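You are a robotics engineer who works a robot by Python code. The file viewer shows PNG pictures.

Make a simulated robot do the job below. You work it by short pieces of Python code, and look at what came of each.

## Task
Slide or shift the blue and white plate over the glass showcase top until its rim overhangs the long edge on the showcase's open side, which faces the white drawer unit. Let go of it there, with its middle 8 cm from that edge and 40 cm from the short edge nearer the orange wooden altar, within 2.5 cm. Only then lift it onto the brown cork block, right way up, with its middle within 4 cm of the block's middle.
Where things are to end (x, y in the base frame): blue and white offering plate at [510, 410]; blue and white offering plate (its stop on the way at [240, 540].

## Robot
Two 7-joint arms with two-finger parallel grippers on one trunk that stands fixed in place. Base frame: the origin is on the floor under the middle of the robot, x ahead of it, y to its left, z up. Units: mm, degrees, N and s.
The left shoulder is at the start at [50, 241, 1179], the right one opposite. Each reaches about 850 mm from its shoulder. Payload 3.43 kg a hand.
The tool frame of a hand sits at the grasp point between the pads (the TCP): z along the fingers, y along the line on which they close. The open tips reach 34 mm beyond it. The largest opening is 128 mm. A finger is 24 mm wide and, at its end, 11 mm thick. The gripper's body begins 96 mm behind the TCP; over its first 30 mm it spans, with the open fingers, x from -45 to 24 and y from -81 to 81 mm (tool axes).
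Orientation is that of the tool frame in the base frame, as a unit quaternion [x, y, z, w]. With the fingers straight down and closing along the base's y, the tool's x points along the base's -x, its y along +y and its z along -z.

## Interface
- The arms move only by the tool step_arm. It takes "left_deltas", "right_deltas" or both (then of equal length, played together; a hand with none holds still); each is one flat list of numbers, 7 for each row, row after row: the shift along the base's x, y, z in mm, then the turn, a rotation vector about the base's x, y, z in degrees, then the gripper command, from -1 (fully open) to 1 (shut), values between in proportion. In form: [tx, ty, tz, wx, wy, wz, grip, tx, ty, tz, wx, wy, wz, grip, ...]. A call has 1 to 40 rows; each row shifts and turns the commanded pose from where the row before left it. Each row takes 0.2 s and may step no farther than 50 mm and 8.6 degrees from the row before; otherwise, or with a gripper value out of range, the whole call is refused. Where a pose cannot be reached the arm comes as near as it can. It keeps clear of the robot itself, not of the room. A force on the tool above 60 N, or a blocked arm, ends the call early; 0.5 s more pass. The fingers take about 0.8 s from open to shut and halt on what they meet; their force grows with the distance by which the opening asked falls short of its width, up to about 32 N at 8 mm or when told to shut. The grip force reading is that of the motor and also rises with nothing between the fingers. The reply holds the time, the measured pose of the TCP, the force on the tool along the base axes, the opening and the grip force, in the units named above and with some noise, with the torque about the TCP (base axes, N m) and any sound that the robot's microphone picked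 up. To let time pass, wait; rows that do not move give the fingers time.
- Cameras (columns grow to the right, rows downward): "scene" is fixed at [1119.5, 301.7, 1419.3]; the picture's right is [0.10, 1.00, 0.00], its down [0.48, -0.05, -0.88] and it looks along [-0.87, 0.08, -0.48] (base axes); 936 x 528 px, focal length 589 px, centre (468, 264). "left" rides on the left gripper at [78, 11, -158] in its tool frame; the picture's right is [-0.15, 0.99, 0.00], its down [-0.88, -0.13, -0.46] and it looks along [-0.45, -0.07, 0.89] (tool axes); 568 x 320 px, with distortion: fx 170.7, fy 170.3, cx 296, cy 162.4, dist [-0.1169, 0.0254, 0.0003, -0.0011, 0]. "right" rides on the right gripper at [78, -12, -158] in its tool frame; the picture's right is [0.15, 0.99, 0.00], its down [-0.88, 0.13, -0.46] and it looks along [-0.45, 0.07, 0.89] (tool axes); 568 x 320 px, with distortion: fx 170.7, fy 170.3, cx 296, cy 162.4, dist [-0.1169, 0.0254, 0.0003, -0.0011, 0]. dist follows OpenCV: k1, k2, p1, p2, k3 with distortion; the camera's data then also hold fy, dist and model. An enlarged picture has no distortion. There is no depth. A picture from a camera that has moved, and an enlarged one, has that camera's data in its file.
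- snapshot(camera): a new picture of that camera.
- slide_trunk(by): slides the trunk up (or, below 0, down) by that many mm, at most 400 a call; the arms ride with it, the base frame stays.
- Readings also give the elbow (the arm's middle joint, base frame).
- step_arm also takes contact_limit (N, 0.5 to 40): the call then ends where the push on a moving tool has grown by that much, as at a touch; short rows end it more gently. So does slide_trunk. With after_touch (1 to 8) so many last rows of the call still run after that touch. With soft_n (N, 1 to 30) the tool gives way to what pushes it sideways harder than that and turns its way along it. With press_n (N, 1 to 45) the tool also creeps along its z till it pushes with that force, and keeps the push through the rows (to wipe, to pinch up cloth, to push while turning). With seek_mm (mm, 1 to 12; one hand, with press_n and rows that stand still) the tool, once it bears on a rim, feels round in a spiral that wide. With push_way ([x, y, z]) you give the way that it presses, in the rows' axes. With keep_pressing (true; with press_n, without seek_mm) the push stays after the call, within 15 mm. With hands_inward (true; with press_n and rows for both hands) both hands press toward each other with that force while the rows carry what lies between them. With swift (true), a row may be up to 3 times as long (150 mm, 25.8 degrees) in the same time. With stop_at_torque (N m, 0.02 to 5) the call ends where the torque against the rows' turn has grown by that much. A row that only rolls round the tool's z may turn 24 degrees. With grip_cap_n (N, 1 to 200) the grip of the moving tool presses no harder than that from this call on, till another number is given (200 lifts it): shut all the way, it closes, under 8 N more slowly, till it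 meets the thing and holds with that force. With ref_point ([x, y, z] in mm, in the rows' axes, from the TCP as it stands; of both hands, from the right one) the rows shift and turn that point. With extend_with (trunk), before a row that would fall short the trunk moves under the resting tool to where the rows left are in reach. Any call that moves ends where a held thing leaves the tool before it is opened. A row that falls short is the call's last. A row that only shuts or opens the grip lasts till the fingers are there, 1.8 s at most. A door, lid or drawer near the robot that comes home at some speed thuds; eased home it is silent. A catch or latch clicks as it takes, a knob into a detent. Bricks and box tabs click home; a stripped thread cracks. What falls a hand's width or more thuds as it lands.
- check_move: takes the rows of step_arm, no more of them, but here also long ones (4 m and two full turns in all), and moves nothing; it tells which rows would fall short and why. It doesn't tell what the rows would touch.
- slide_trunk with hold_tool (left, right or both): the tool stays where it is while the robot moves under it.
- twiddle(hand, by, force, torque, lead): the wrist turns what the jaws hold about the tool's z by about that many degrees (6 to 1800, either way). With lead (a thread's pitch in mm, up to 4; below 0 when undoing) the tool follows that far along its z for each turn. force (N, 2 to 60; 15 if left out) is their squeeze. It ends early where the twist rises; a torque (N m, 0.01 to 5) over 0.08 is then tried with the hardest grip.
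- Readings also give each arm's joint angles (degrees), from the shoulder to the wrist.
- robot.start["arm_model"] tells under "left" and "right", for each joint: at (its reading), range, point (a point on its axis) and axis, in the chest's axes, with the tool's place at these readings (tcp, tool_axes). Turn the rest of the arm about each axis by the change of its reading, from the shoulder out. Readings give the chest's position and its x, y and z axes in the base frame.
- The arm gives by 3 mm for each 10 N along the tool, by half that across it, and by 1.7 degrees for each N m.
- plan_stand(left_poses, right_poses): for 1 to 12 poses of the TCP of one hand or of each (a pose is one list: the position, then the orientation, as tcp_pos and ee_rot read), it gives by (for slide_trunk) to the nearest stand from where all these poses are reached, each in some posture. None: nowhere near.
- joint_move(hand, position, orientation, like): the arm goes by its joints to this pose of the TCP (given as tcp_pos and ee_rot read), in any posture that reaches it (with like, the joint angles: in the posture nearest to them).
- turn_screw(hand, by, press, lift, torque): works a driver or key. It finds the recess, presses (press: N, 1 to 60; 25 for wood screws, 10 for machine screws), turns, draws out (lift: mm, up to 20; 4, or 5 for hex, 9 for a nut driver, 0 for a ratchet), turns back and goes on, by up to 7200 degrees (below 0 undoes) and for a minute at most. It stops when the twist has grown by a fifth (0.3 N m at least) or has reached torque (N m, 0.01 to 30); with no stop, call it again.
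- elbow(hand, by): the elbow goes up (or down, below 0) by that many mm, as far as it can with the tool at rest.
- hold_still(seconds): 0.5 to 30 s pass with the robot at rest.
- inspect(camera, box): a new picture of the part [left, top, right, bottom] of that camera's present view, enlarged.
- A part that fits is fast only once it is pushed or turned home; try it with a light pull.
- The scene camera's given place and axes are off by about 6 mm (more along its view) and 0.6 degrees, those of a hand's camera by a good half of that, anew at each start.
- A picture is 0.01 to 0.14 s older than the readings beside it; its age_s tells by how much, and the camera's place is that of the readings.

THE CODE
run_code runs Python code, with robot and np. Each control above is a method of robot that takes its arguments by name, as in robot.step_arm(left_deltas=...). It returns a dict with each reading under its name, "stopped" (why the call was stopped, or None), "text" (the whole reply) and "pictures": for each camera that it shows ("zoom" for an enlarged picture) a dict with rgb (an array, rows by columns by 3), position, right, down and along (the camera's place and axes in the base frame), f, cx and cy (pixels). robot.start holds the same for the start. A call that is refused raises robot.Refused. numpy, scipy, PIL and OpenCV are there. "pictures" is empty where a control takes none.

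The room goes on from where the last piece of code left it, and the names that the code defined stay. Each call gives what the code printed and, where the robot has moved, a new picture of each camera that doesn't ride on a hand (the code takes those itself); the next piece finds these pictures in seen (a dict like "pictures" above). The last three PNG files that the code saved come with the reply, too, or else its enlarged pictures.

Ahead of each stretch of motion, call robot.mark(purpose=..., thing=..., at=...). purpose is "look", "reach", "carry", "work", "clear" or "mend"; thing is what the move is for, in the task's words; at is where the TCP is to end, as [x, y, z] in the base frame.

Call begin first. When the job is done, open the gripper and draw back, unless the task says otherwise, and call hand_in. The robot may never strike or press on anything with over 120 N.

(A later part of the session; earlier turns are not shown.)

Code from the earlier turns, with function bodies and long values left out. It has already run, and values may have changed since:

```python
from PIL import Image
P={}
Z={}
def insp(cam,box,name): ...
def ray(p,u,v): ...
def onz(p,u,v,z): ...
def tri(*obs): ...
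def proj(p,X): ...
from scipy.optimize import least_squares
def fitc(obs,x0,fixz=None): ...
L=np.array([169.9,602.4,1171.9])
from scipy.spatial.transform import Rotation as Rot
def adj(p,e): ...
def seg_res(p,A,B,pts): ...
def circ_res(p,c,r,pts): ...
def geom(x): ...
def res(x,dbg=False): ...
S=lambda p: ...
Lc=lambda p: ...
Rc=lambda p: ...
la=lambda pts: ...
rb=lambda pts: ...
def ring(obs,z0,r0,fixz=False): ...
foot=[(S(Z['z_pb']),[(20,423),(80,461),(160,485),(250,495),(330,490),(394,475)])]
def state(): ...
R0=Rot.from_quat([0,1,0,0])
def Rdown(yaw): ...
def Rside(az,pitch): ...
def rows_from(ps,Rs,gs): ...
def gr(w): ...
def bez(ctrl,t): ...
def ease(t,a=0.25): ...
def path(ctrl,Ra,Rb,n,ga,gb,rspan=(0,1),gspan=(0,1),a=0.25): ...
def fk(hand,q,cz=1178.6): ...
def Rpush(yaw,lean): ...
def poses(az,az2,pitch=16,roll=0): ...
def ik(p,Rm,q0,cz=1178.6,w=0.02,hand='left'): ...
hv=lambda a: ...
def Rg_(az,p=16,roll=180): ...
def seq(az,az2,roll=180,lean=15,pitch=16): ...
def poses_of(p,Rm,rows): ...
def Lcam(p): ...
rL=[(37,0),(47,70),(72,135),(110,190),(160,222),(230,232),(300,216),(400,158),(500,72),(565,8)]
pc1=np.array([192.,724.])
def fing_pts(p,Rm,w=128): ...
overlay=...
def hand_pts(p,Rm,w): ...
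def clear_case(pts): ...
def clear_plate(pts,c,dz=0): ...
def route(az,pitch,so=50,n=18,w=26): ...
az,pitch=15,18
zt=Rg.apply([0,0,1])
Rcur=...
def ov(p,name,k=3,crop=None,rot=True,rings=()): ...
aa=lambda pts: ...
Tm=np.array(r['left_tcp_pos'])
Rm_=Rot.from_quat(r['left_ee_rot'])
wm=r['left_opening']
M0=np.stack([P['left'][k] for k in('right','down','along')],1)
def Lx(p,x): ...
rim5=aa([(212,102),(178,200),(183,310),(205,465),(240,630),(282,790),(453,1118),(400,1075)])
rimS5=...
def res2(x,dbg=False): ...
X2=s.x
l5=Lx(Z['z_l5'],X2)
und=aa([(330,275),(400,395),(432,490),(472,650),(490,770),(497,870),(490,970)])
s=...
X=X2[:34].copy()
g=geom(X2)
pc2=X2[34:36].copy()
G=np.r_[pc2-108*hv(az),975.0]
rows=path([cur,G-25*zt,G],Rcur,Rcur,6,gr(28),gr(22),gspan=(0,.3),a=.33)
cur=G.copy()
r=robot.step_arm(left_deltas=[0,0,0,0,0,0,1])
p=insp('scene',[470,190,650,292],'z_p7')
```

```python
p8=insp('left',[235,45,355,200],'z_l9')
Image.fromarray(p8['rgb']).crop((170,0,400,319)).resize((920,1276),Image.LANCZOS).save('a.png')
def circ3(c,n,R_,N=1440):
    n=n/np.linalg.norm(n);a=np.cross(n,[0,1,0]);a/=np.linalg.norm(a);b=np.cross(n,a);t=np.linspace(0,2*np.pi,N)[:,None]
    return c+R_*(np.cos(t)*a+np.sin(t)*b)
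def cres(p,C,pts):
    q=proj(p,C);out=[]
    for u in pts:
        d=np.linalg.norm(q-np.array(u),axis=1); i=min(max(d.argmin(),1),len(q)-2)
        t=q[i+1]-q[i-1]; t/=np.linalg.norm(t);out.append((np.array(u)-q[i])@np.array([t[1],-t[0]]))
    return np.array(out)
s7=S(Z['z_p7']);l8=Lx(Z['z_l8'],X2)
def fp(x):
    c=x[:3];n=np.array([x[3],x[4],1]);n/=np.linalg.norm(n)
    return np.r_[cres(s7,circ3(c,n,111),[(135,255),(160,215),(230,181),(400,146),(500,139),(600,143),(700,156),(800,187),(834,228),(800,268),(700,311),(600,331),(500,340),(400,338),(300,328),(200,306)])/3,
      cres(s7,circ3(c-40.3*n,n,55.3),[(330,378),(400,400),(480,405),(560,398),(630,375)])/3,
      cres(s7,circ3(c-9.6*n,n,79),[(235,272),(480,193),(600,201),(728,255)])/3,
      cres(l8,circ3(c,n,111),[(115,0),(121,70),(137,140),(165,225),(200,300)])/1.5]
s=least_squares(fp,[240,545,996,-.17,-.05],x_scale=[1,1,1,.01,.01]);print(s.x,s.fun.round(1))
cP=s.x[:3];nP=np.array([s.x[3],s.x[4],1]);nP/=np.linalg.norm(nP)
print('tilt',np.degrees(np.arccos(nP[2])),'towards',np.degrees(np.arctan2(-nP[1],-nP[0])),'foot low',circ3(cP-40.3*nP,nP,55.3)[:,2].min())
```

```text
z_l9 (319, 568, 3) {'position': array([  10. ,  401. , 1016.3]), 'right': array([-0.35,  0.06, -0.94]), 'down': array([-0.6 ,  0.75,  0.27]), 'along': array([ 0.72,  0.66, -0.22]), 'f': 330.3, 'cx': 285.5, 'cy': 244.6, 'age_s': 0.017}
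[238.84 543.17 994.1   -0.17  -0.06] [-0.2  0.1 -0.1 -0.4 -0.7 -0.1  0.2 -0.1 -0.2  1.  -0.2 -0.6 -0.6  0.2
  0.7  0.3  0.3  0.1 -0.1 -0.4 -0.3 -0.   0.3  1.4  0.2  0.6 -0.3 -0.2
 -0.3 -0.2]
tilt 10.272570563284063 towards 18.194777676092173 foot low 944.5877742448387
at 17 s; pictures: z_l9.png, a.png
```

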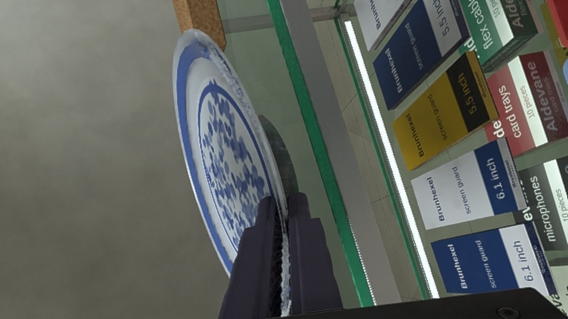

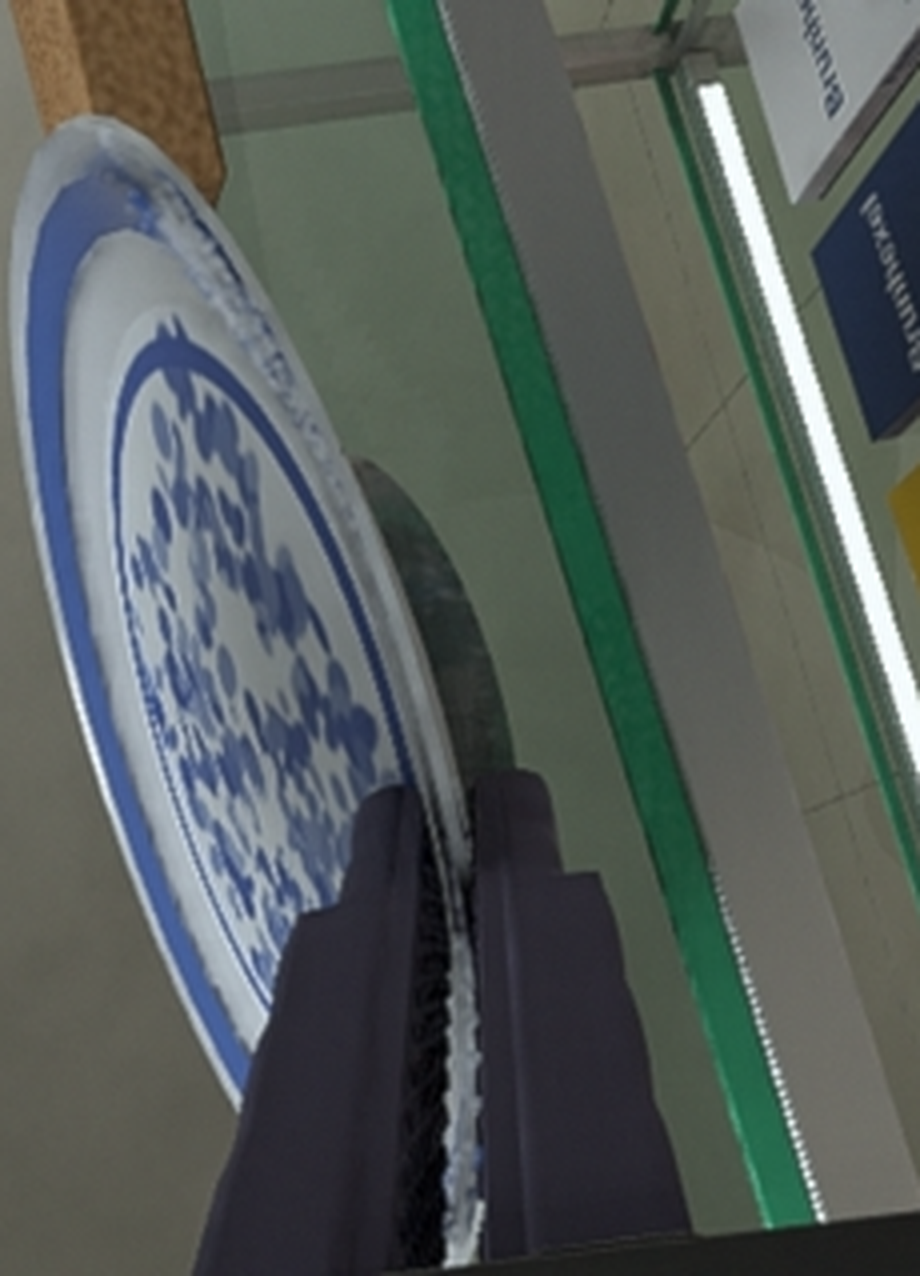

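```python
Tm=np.array(r['left_tcp_pos']);off=Rcur.inv().apply(cP-Tm);nT=Rcur.inv().apply(nP)
axv=np.cross(nP,[0,0,1]);Rlev=Rot.from_rotvec(axv/np.linalg.norm(axv)*np.arccos(nP[2]))
bc=np.array([510.5,410.2]);ztop=g['bc'][2];print(ztop)
def carry(az2,hover=10):
    Rl=Rot.from_euler('z',az2-az,degrees=True)*Rlev*Rcur
    Pl=np.r_[bc,ztop+40.3]-Rl.apply(off);Hv=Pl+[0,0,hover]
    rows=path([cur,cur+[5,-2,95],Hv+[-60,12,55],Hv+[0,0,45],Hv],Rcur,Rl,20,1,1,rspan=(0.05,.85),a=.25)
    return Rl,Pl,Hv,rows
for az2 in (15,5,0,-5,-10,-20):
    Rl,Pl,Hv,rows=carry(az2);z2=Rl.apply([0,0,1])
    rest=[0,0,-10,0,0,0,1]+list(-50*z2)+[0,0,0,.7]+list(-20*z2+[0,0,60])+[0,0,0,.7]
    print(az2,Pl,robot.check_move(left_deltas=rows+[float(v) for v in rest])['text'])
Rl,Pl,Hv,rows=carry(-10);q=np.array(r['left_joint angles'])
for p,Rm,_ in poses_of(cur,Rcur,rows):
    c=p+Rm.apply(off);n=Rm.apply(nT);q,e=ik(p,Rm,q,1174)
    print(c.round(0),round(circ3(c-40.3*n,n,55.3)[:,2].min()-ztop),round(np.degrees(np.arccos(min(n[2],1))),1),q.round(0),round(e,1))
```

```text
969.0868817668645
15 [ 406.65  383.84 1008.33] left hand would fall short: row 6, 7, 8, 9, 10, 11, 12, 13, 14, 15, 16, 17, 18, 19, 20, 21, 22, 23 (row 6: joint 4 at its end (1 is at the shoulder); short by 13.0 mm and 0.0 degrees; the last pose is in reach with the trunk moved by -150.0 mm; with extend_with the robot looks for a place from which the rows are in reach)
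5 [ 403.65  402.27 1008.33] left hand would fall short: row 7, 8, 9, 10, 11, 12, 13, 14, 15, 16, 17, 18, 19, 20, 21, 22, 23 (row 7: joint 4 at its end (1 is at the shoulder); short by 18.0 mm and 1.0 degrees; the last pose is in reach with the trunk moved by -150.0 mm; with extend_with the robot looks for a place from which the rows are in reach)
0 [ 403.37  411.61 1008.33] left hand would fall short: row 8, 9, 10, 11, 12, 13, 14, 15, 16, 17, 18, 19, 20, 21, 22, 23 (row 8: joint 4 at its end (1 is at the shoulder); short by 23.0 mm and 1.0 degrees; the last pose is in reach with the trunk moved by -100.0 mm; with extend_with the robot looks for a place from which the rows are in reach)
-5 [ 403.9   420.95 1008.33] left hand would fall short: row 9, 10, 11, 12, 13, 14 (row 9: joint 4 at its end (1 is at the shoulder); short by 23.0 mm and 2.0 degrees; another posture of the arm reaches the last pose; with extend_with the robot looks for a place from which the rows are in reach)
-10 [ 405.24  430.2  1008.33] every row is in reach
-20 [ 410.31  448.17 1008.33] every row is in reach
[239. 543. 997.] -21 10.3 [160.  63.  72. 133.  91. 108.  81.] 0.0
[ 240.  542. 1004.] -15 10.1 [160.  62.  71. 133.  91. 109.  82.] 0.0
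[ 244.  539. 1014.] -4 9.8 [159.  59.  71. 134.  89. 108.  83.] 0.0
[ 253.  533. 1026.] 8 9.2 [158.  55.  72. 135.  88. 107.  85.] 0.0
[ 268.  525. 1038.] 21 8.4 [156.  50.  74. 137.  87. 106.  88.] 0.0
[ 286.  515. 1048.] 32 7.6 [155.  44.  76. 139.  87. 104.  90.] 0.0
[ 307.  505. 1055.] 40 6.8 [153.  39.  80. 141.  88. 101.  93.] 0.0
[ 327.  494. 1061.] 46 6.0 [152.  34.  84. 142.  90.  99.  95.] 0.0
[ 348.  484. 1064.] 50 5.2 [151.  30.  88. 143.  91.  97.  98.] 0.0
[ 370.  473. 1066.] 53 4.4 [150.  26.  92. 143.  93.  94. 101.] 0.0
[ 391.  462. 1067.] 54 3.6 [149.  22.  97. 143.  96.  92. 104.] 0.0
[ 412.  452. 1067.] 55 2.7 [149.  18. 101. 142.  98.  90. 107.] 0.0
[ 433.  441. 1065.] 54 1.9 [148.  15. 106. 141. 100.  87. 110.] 0.0
[ 454.  431. 1062.] 51 1.1 [147.  13. 110. 139. 102.  85. 113.] 0.0
[ 475.  422. 1056.] 46 0.5 [145.  12. 115. 138. 105.  83. 115.] 0.0
[ 493.  415. 1048.] 39 0.1 [144.  11. 119. 136. 107.  81. 116.] 0.0
[ 505.  412. 1038.] 29 0.0 [142.  11. 122. 135. 110.  80. 115.] 0.0
[ 509.  410. 1028.] 19 0.0 [141.  12. 124. 134. 112.  80. 114.] 0.0
[ 510.  410. 1022.] 12 0.0 [140.  13. 125. 134. 113.  80. 113.] 0.0
[ 510.  410. 1019.] 10 0.0 [139.  14. 125. 134. 113.  80. 112.] 0.0
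at 17 s; pictures: scene
```

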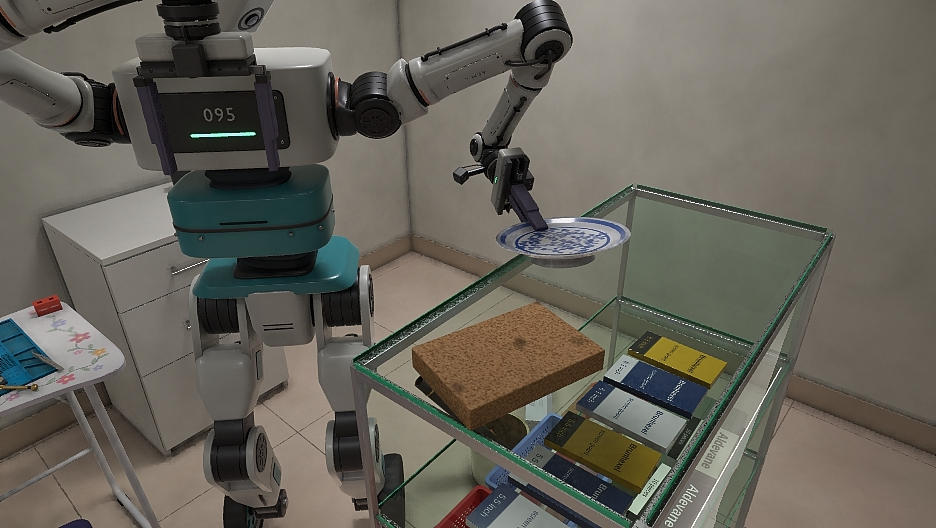

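```python
az2=-18;Rl,Pl,Hv,rows=carry(az2)
t=robot.check_move(left_deltas=rows)['text'];print(t)
if t.startswith('every'):
    robot.mark(purpose='carry',thing='blue and white plate',at=[float(v) for v in Pl])
    r=robot.step_arm(left_deltas=rows);print(r['text'][:400]);print(Hv,Rl.as_quat())
    cur=Hv.copy();Rcur=Rl
    p=insp('left',[235,45,355,200],'z_l10')
    Image.fromarray(p['rgb']).crop((170,0,400,319)).resize((690,957),Image.LANCZOS).save('a.png')
    p=insp('scene',[390,255,650,432],'z_p8')
    overlay(S(p),bc,'b.png',k=1,z=ztop+50.3)
```

```text
every row is in reach
time_s: 21.6
left_tcp_pos: [408.9, 446.3, 1019.5]
left_ee_rot: [-0.507, 0.693, -0.415, 0.3]
left_force: [-0.1, -0.2, -3.5]
left_wrist_torque: [0.1, 0.37, 0.0]
left_opening: 5.8
left_gripper_force: 31.9
left_joint angles: [139.0, 18.2, 122.9, 125.2, 102.9, 81.7, 114.1]
left_elbow: [247.8, 357.2, 1388.0]
right_tcp_pos: [303.8, 38.5, 1184.2]
right_ee_rot: [0.0, 1.0, 0.001, 0.0]
right_force: [0.2, 0.0
[ 409.05  444.65 1018.33] [ 0.51 -0.69  0.42 -0.3 ]
z_l10 (319, 568, 3) {'position': array([ 248.3,  415. , 1084.6]), 'right': array([-0.4 ,  0.28, -0.87]), 'down': array([-0.05,  0.94,  0.33]), 'along': array([ 0.91,  0.18, -0.37]), 'f': 330.3, 'cx': 285.5, 'cy': 244.6, 'age_s': 0.036}
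z_p8 (528, 936, 3) {'position': array([1119.5,  301.7, 1419.3]), 'right': array([0.1, 1. , 0. ]), 'down': array([ 0.48, -0.05, -0.88]), 'along': array([-0.87,  0.08, -0.48]), 'f': 1758.2, 'cx': 312.9, 'cy': 26.8, 'age_s': 0.018}
at 22 s; pictures: scene, a.png, z_p8.png, b.png
```

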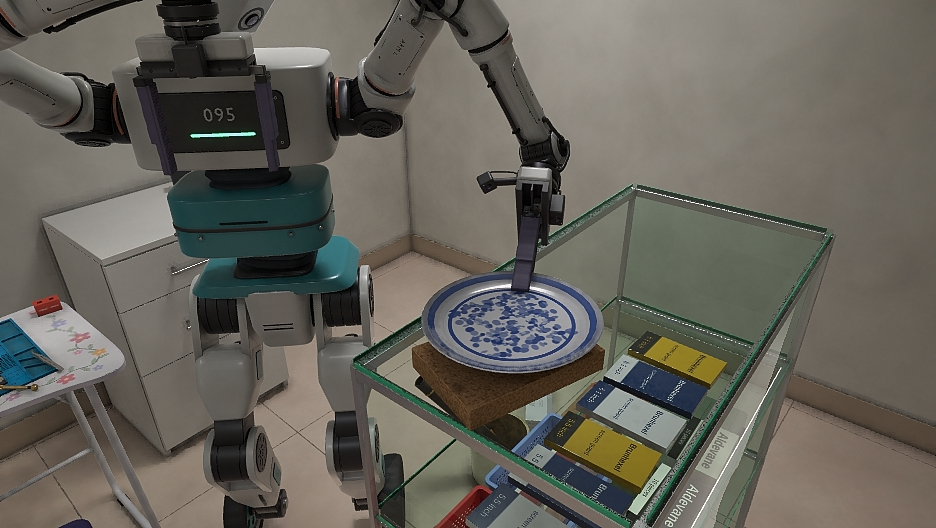

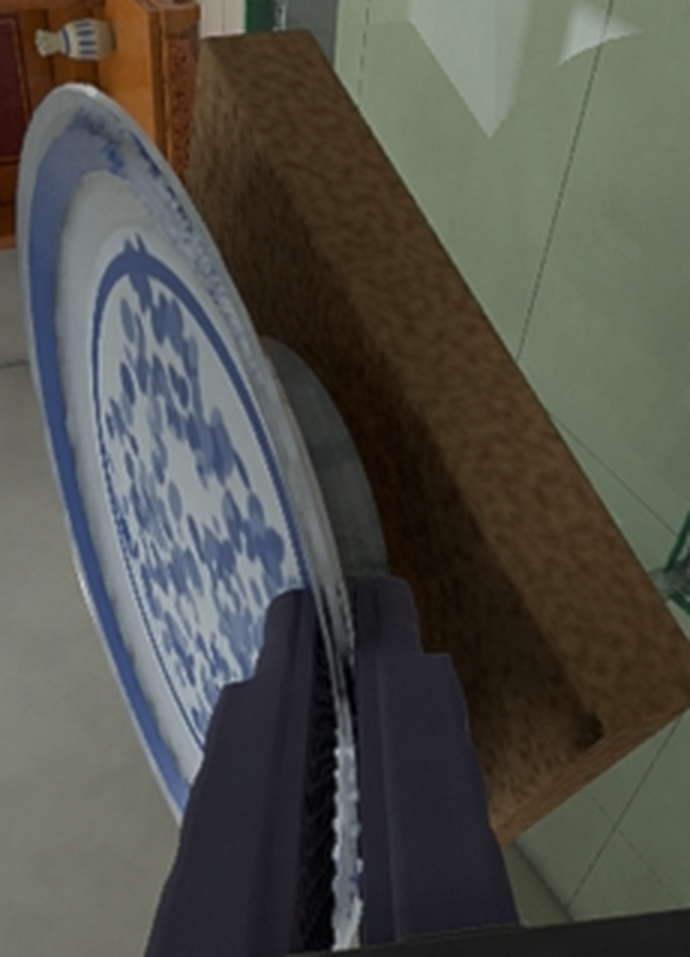

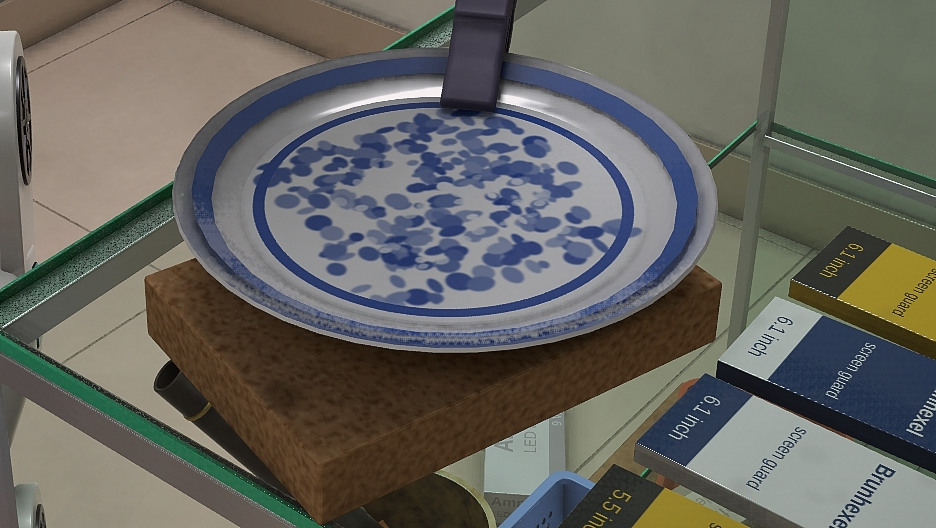

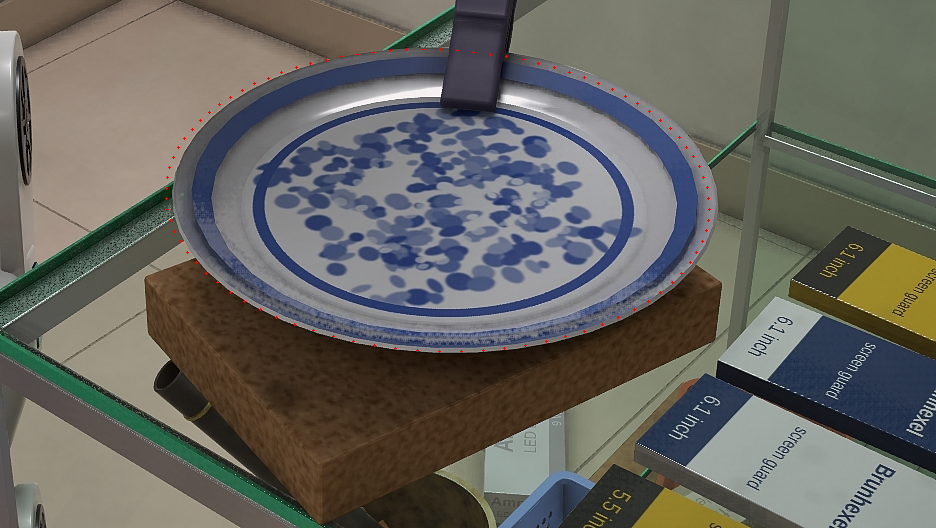

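```python
robot.mark(purpose='carry',thing='blue and white plate',at=[float(v) for v in Pl])
rows=[]
for dz in (3,3,2.5,2,1.5,1.5,1.5): rows+=[0,-0.2,-dz,0,0,0,1]
r=robot.step_arm(left_deltas=rows,contact_limit=3);print(r['stopped']);print(r['text'][:460])
p=insp('left',[235,45,355,200],'z_l11')
Image.fromarray(p['rgb']).crop((170,0,400,319)).resize((690,957),Image.LANCZOS).save('a.png')
```

```text
stopped in row 5 (left hand): the force on the tool changed by as much as was asked; the commanded pose now lies on the row's line, as far along as the tool got
time_s: 23.1
left_tcp_pos: [409.5, 445.8, 1009.2]
left_ee_rot: [-0.505, 0.692, -0.419, 0.3]
left_force: [-0.1, 0.8, -1.1]
left_wrist_torque: [0.0, 0.28, 0.01]
left_opening: 5.9
left_gripper_force: 31.9
left_joint angles: [137.7, 19.8, 124.2, 124.8, 103.7, 81.8, 112.5]
left_elbow: [249.8, 365.4, 1380.8]
right_tcp_pos: [303.6, 38.4, 1184.2]
right_ee_rot: [0.0, 1.0, 0.001, 0.0]
right_force: [0.9, 0.1, 0.3]
right_wrist_torque: [0.02, 0.02, 0.02]
right_opening:
z_l11 (319, 568, 3) {'position': array([ 248.7,  416.4, 1075.1]), 'right': array([-0.4 ,  0.28, -0.87]), 'down': array([-0.05,  0.95,  0.32]), 'along': array([ 0.92,  0.17, -0.36]), 'f': 330.3, 'cx': 285.5, 'cy': 244.6, 'age_s': 0.044}
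at 23 s; pictures: scene, z_l11.png, a.png
```

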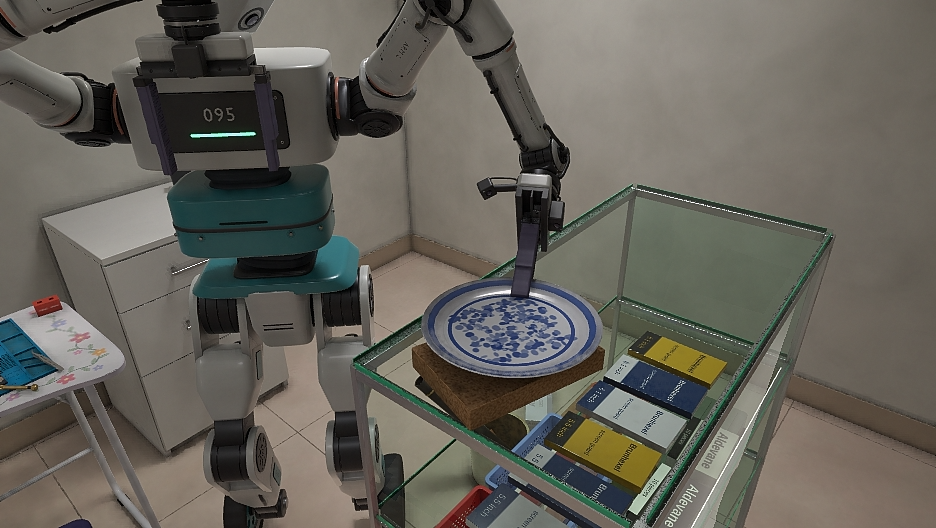

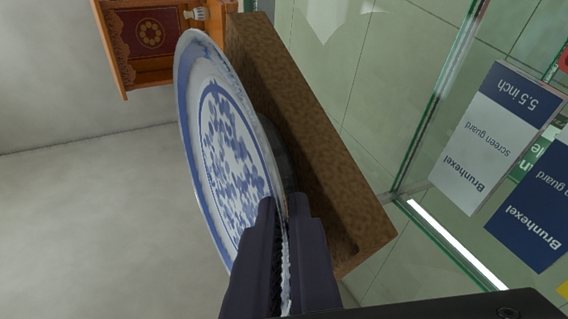

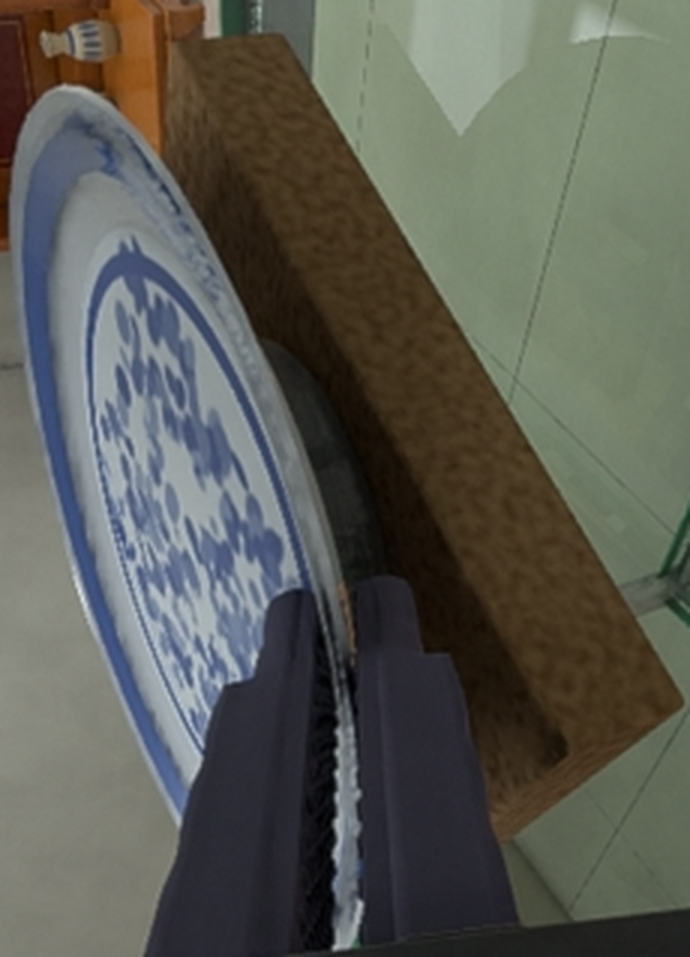

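```python
cur=np.array(r['left_tcp_pos']);z2=Rcur.apply([0,0,1])
e1=cur-52*z2;e2=e1+np.array([-45,35,55.])
rowsO=[0,0,0,0,0,0,gr(20)]
T=np.linspace(0,1,13);way=[cur,cur-20*z2,cur-40*z2,e1]+[bez([e1,e1-30*z2,e2],t) for t in np.linspace(0,1,12)[1:]]
way=np.array(way);sl=np.r_[0,np.cumsum(np.linalg.norm(np.diff(way,axis=0),axis=1))];ss=ease(T,.33)*sl[-1]
ps=np.stack([np.interp(ss,sl,way[:,k]) for k in range(3)],1)
gs=[gr(20+108*np.clip((s_-62)/(sl[-1]-62),0,1)) for s_ in ss]
rowsW=rows_from(ps,[Rcur]*len(ps),gs)
print([(round(clear_case(hand_pts(p,Rm,64*(1-gp)))),round(clear_plate(hand_pts(p,Rm,64*(1-gp)),bc,31))) for p,Rm,gp in poses_of(cur,Rcur,rowsW)])
t=robot.check_move(left_deltas=rowsO+rowsW)['text'];print(t)
if t.startswith('every'):
    robot.mark(purpose='clear',thing='blue and white plate',at=[float(v) for v in e2])
    r=robot.step_arm(left_deltas=rowsO);print(r['stopped'],r['text'][:260])
    if r['stopped'] is None and r['left_opening']>16 and np.linalg.norm(r['left_force'])<3:
        r=robot.step_arm(left_deltas=rowsW);print(r['stopped'],r['text'][:260])
    p=insp('left',[200,20,380,200],'z_l12')
    p=insp('scene',[390,255,650,432],'z_p9')
    overlay(S(p),bc,'b.png',k=1,z=ztop+40.3)
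```

```text
[(37, 0), (40, 0), (45, 0), (52, 0), (60, 14), (65, 30), (65, 48), (65, 65), (66, 79), (67, 88), (68, 94), (68, 96)]
every row is in reach
None time_s: 24.5
left_tcp_pos: [408.7, 444.4, 1009.8]
left_ee_rot: [-0.507, 0.692, -0.418, 0.298]
left_force: [-0.1, -0.9, -0.7]
left_mean force: [0.15, -0.03, -0.12]
left_wrist_torque: [-0.02, -0.01, 0.0]
left_opening: 20.0
left_gripper_force: 0.0
left_joint angl
None time_s: 27.2
left_tcp_pos: [320.5, 493.4, 1088.9]
left_ee_rot: [-0.505, 0.693, -0.417, 0.301]
left_force: [-0.5, 0.5, -0.5]
left_wrist_torque: [-0.01, -0.02, 0.0]
left_opening: 127.9
left_gripper_force: 0.0
left_joint angles: [146.9, 19.4, 99.4, 123.1, 84.7, 9
z_l12 (319, 568, 3) {'position': array([ 159.6,  464.2, 1155.1]), 'right': array([-0.4 ,  0.28, -0.87]), 'down': array([-0.05,  0.94,  0.32]), 'along': array([ 0.92,  0.17, -0.36]), 'f': 273.5, 'cx': 294.5, 'cy': 256.1, 'age_s': 0.023}
z_p9 (528, 936, 3) {'position': array([1119.5,  301.7, 1419.3]), 'right': array([0.1, 1. , 0. ]), 'down': array([ 0.48, -0.05, -0.88]), 'along': array([-0.87,  0.08, -0.48]), 'f': 1758.2, 'cx': 312.9, 'cy': 26.8, 'age_s': 0.038}
at 27 s; pictures: scene, z_l12.png, z_p9.png, b.png
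```

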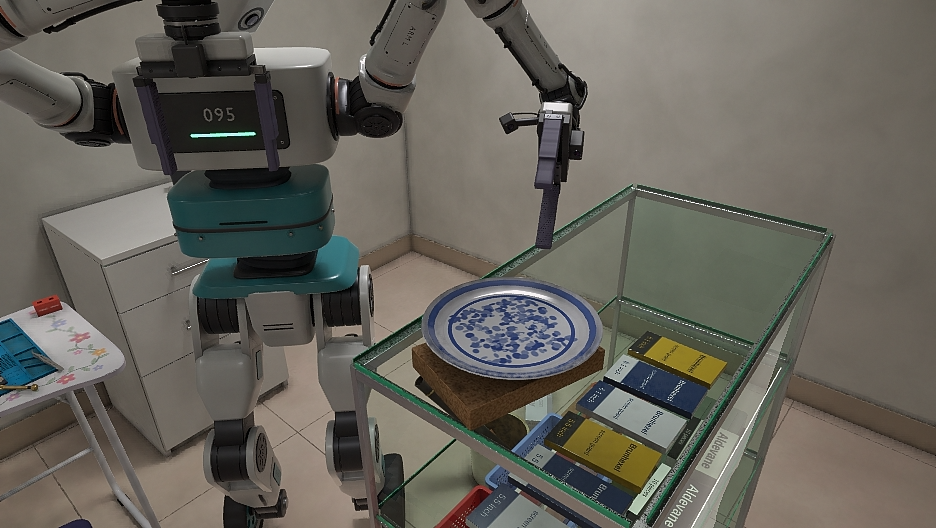

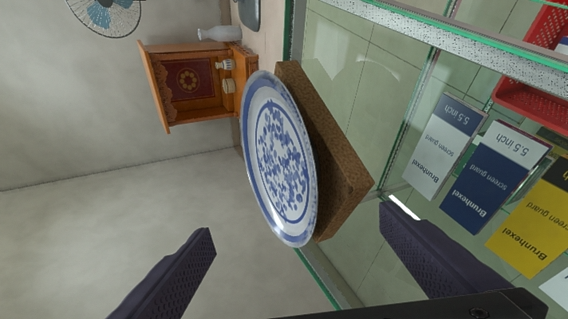

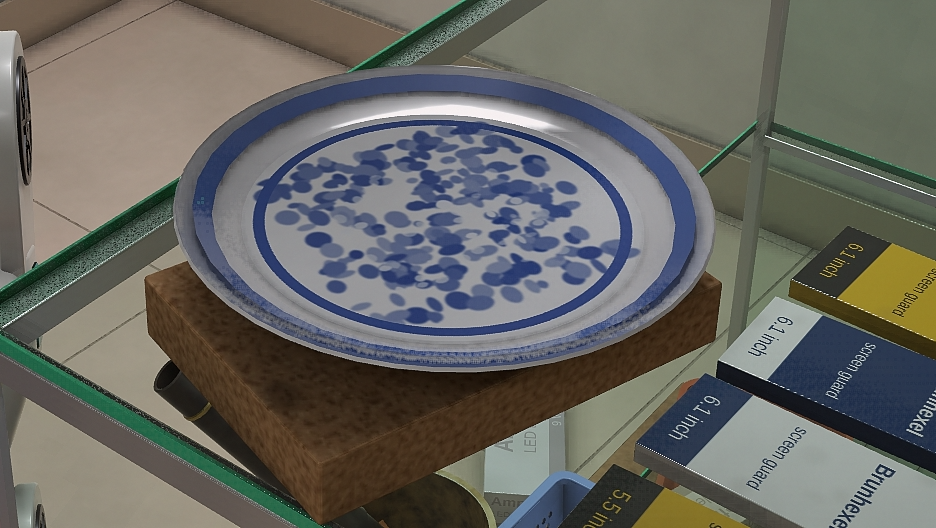

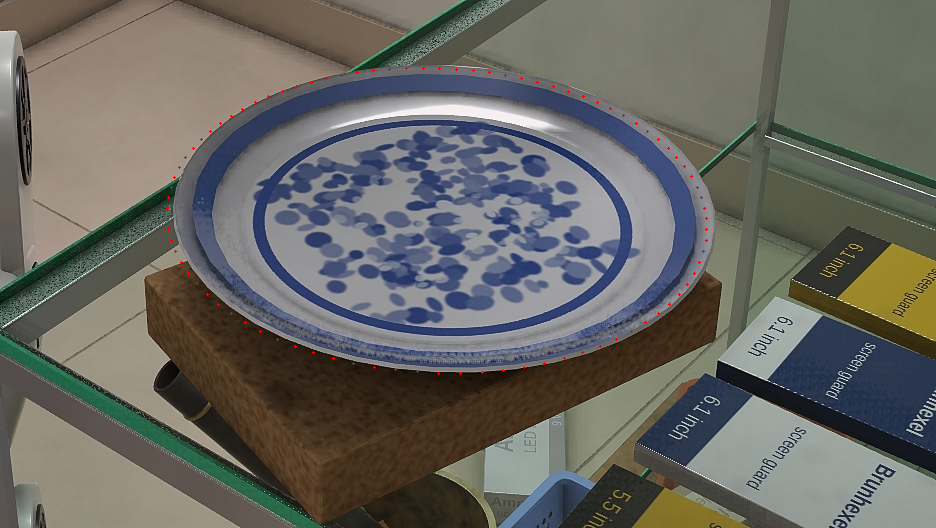

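Request:
hand_in()

```text
Handed in.
```

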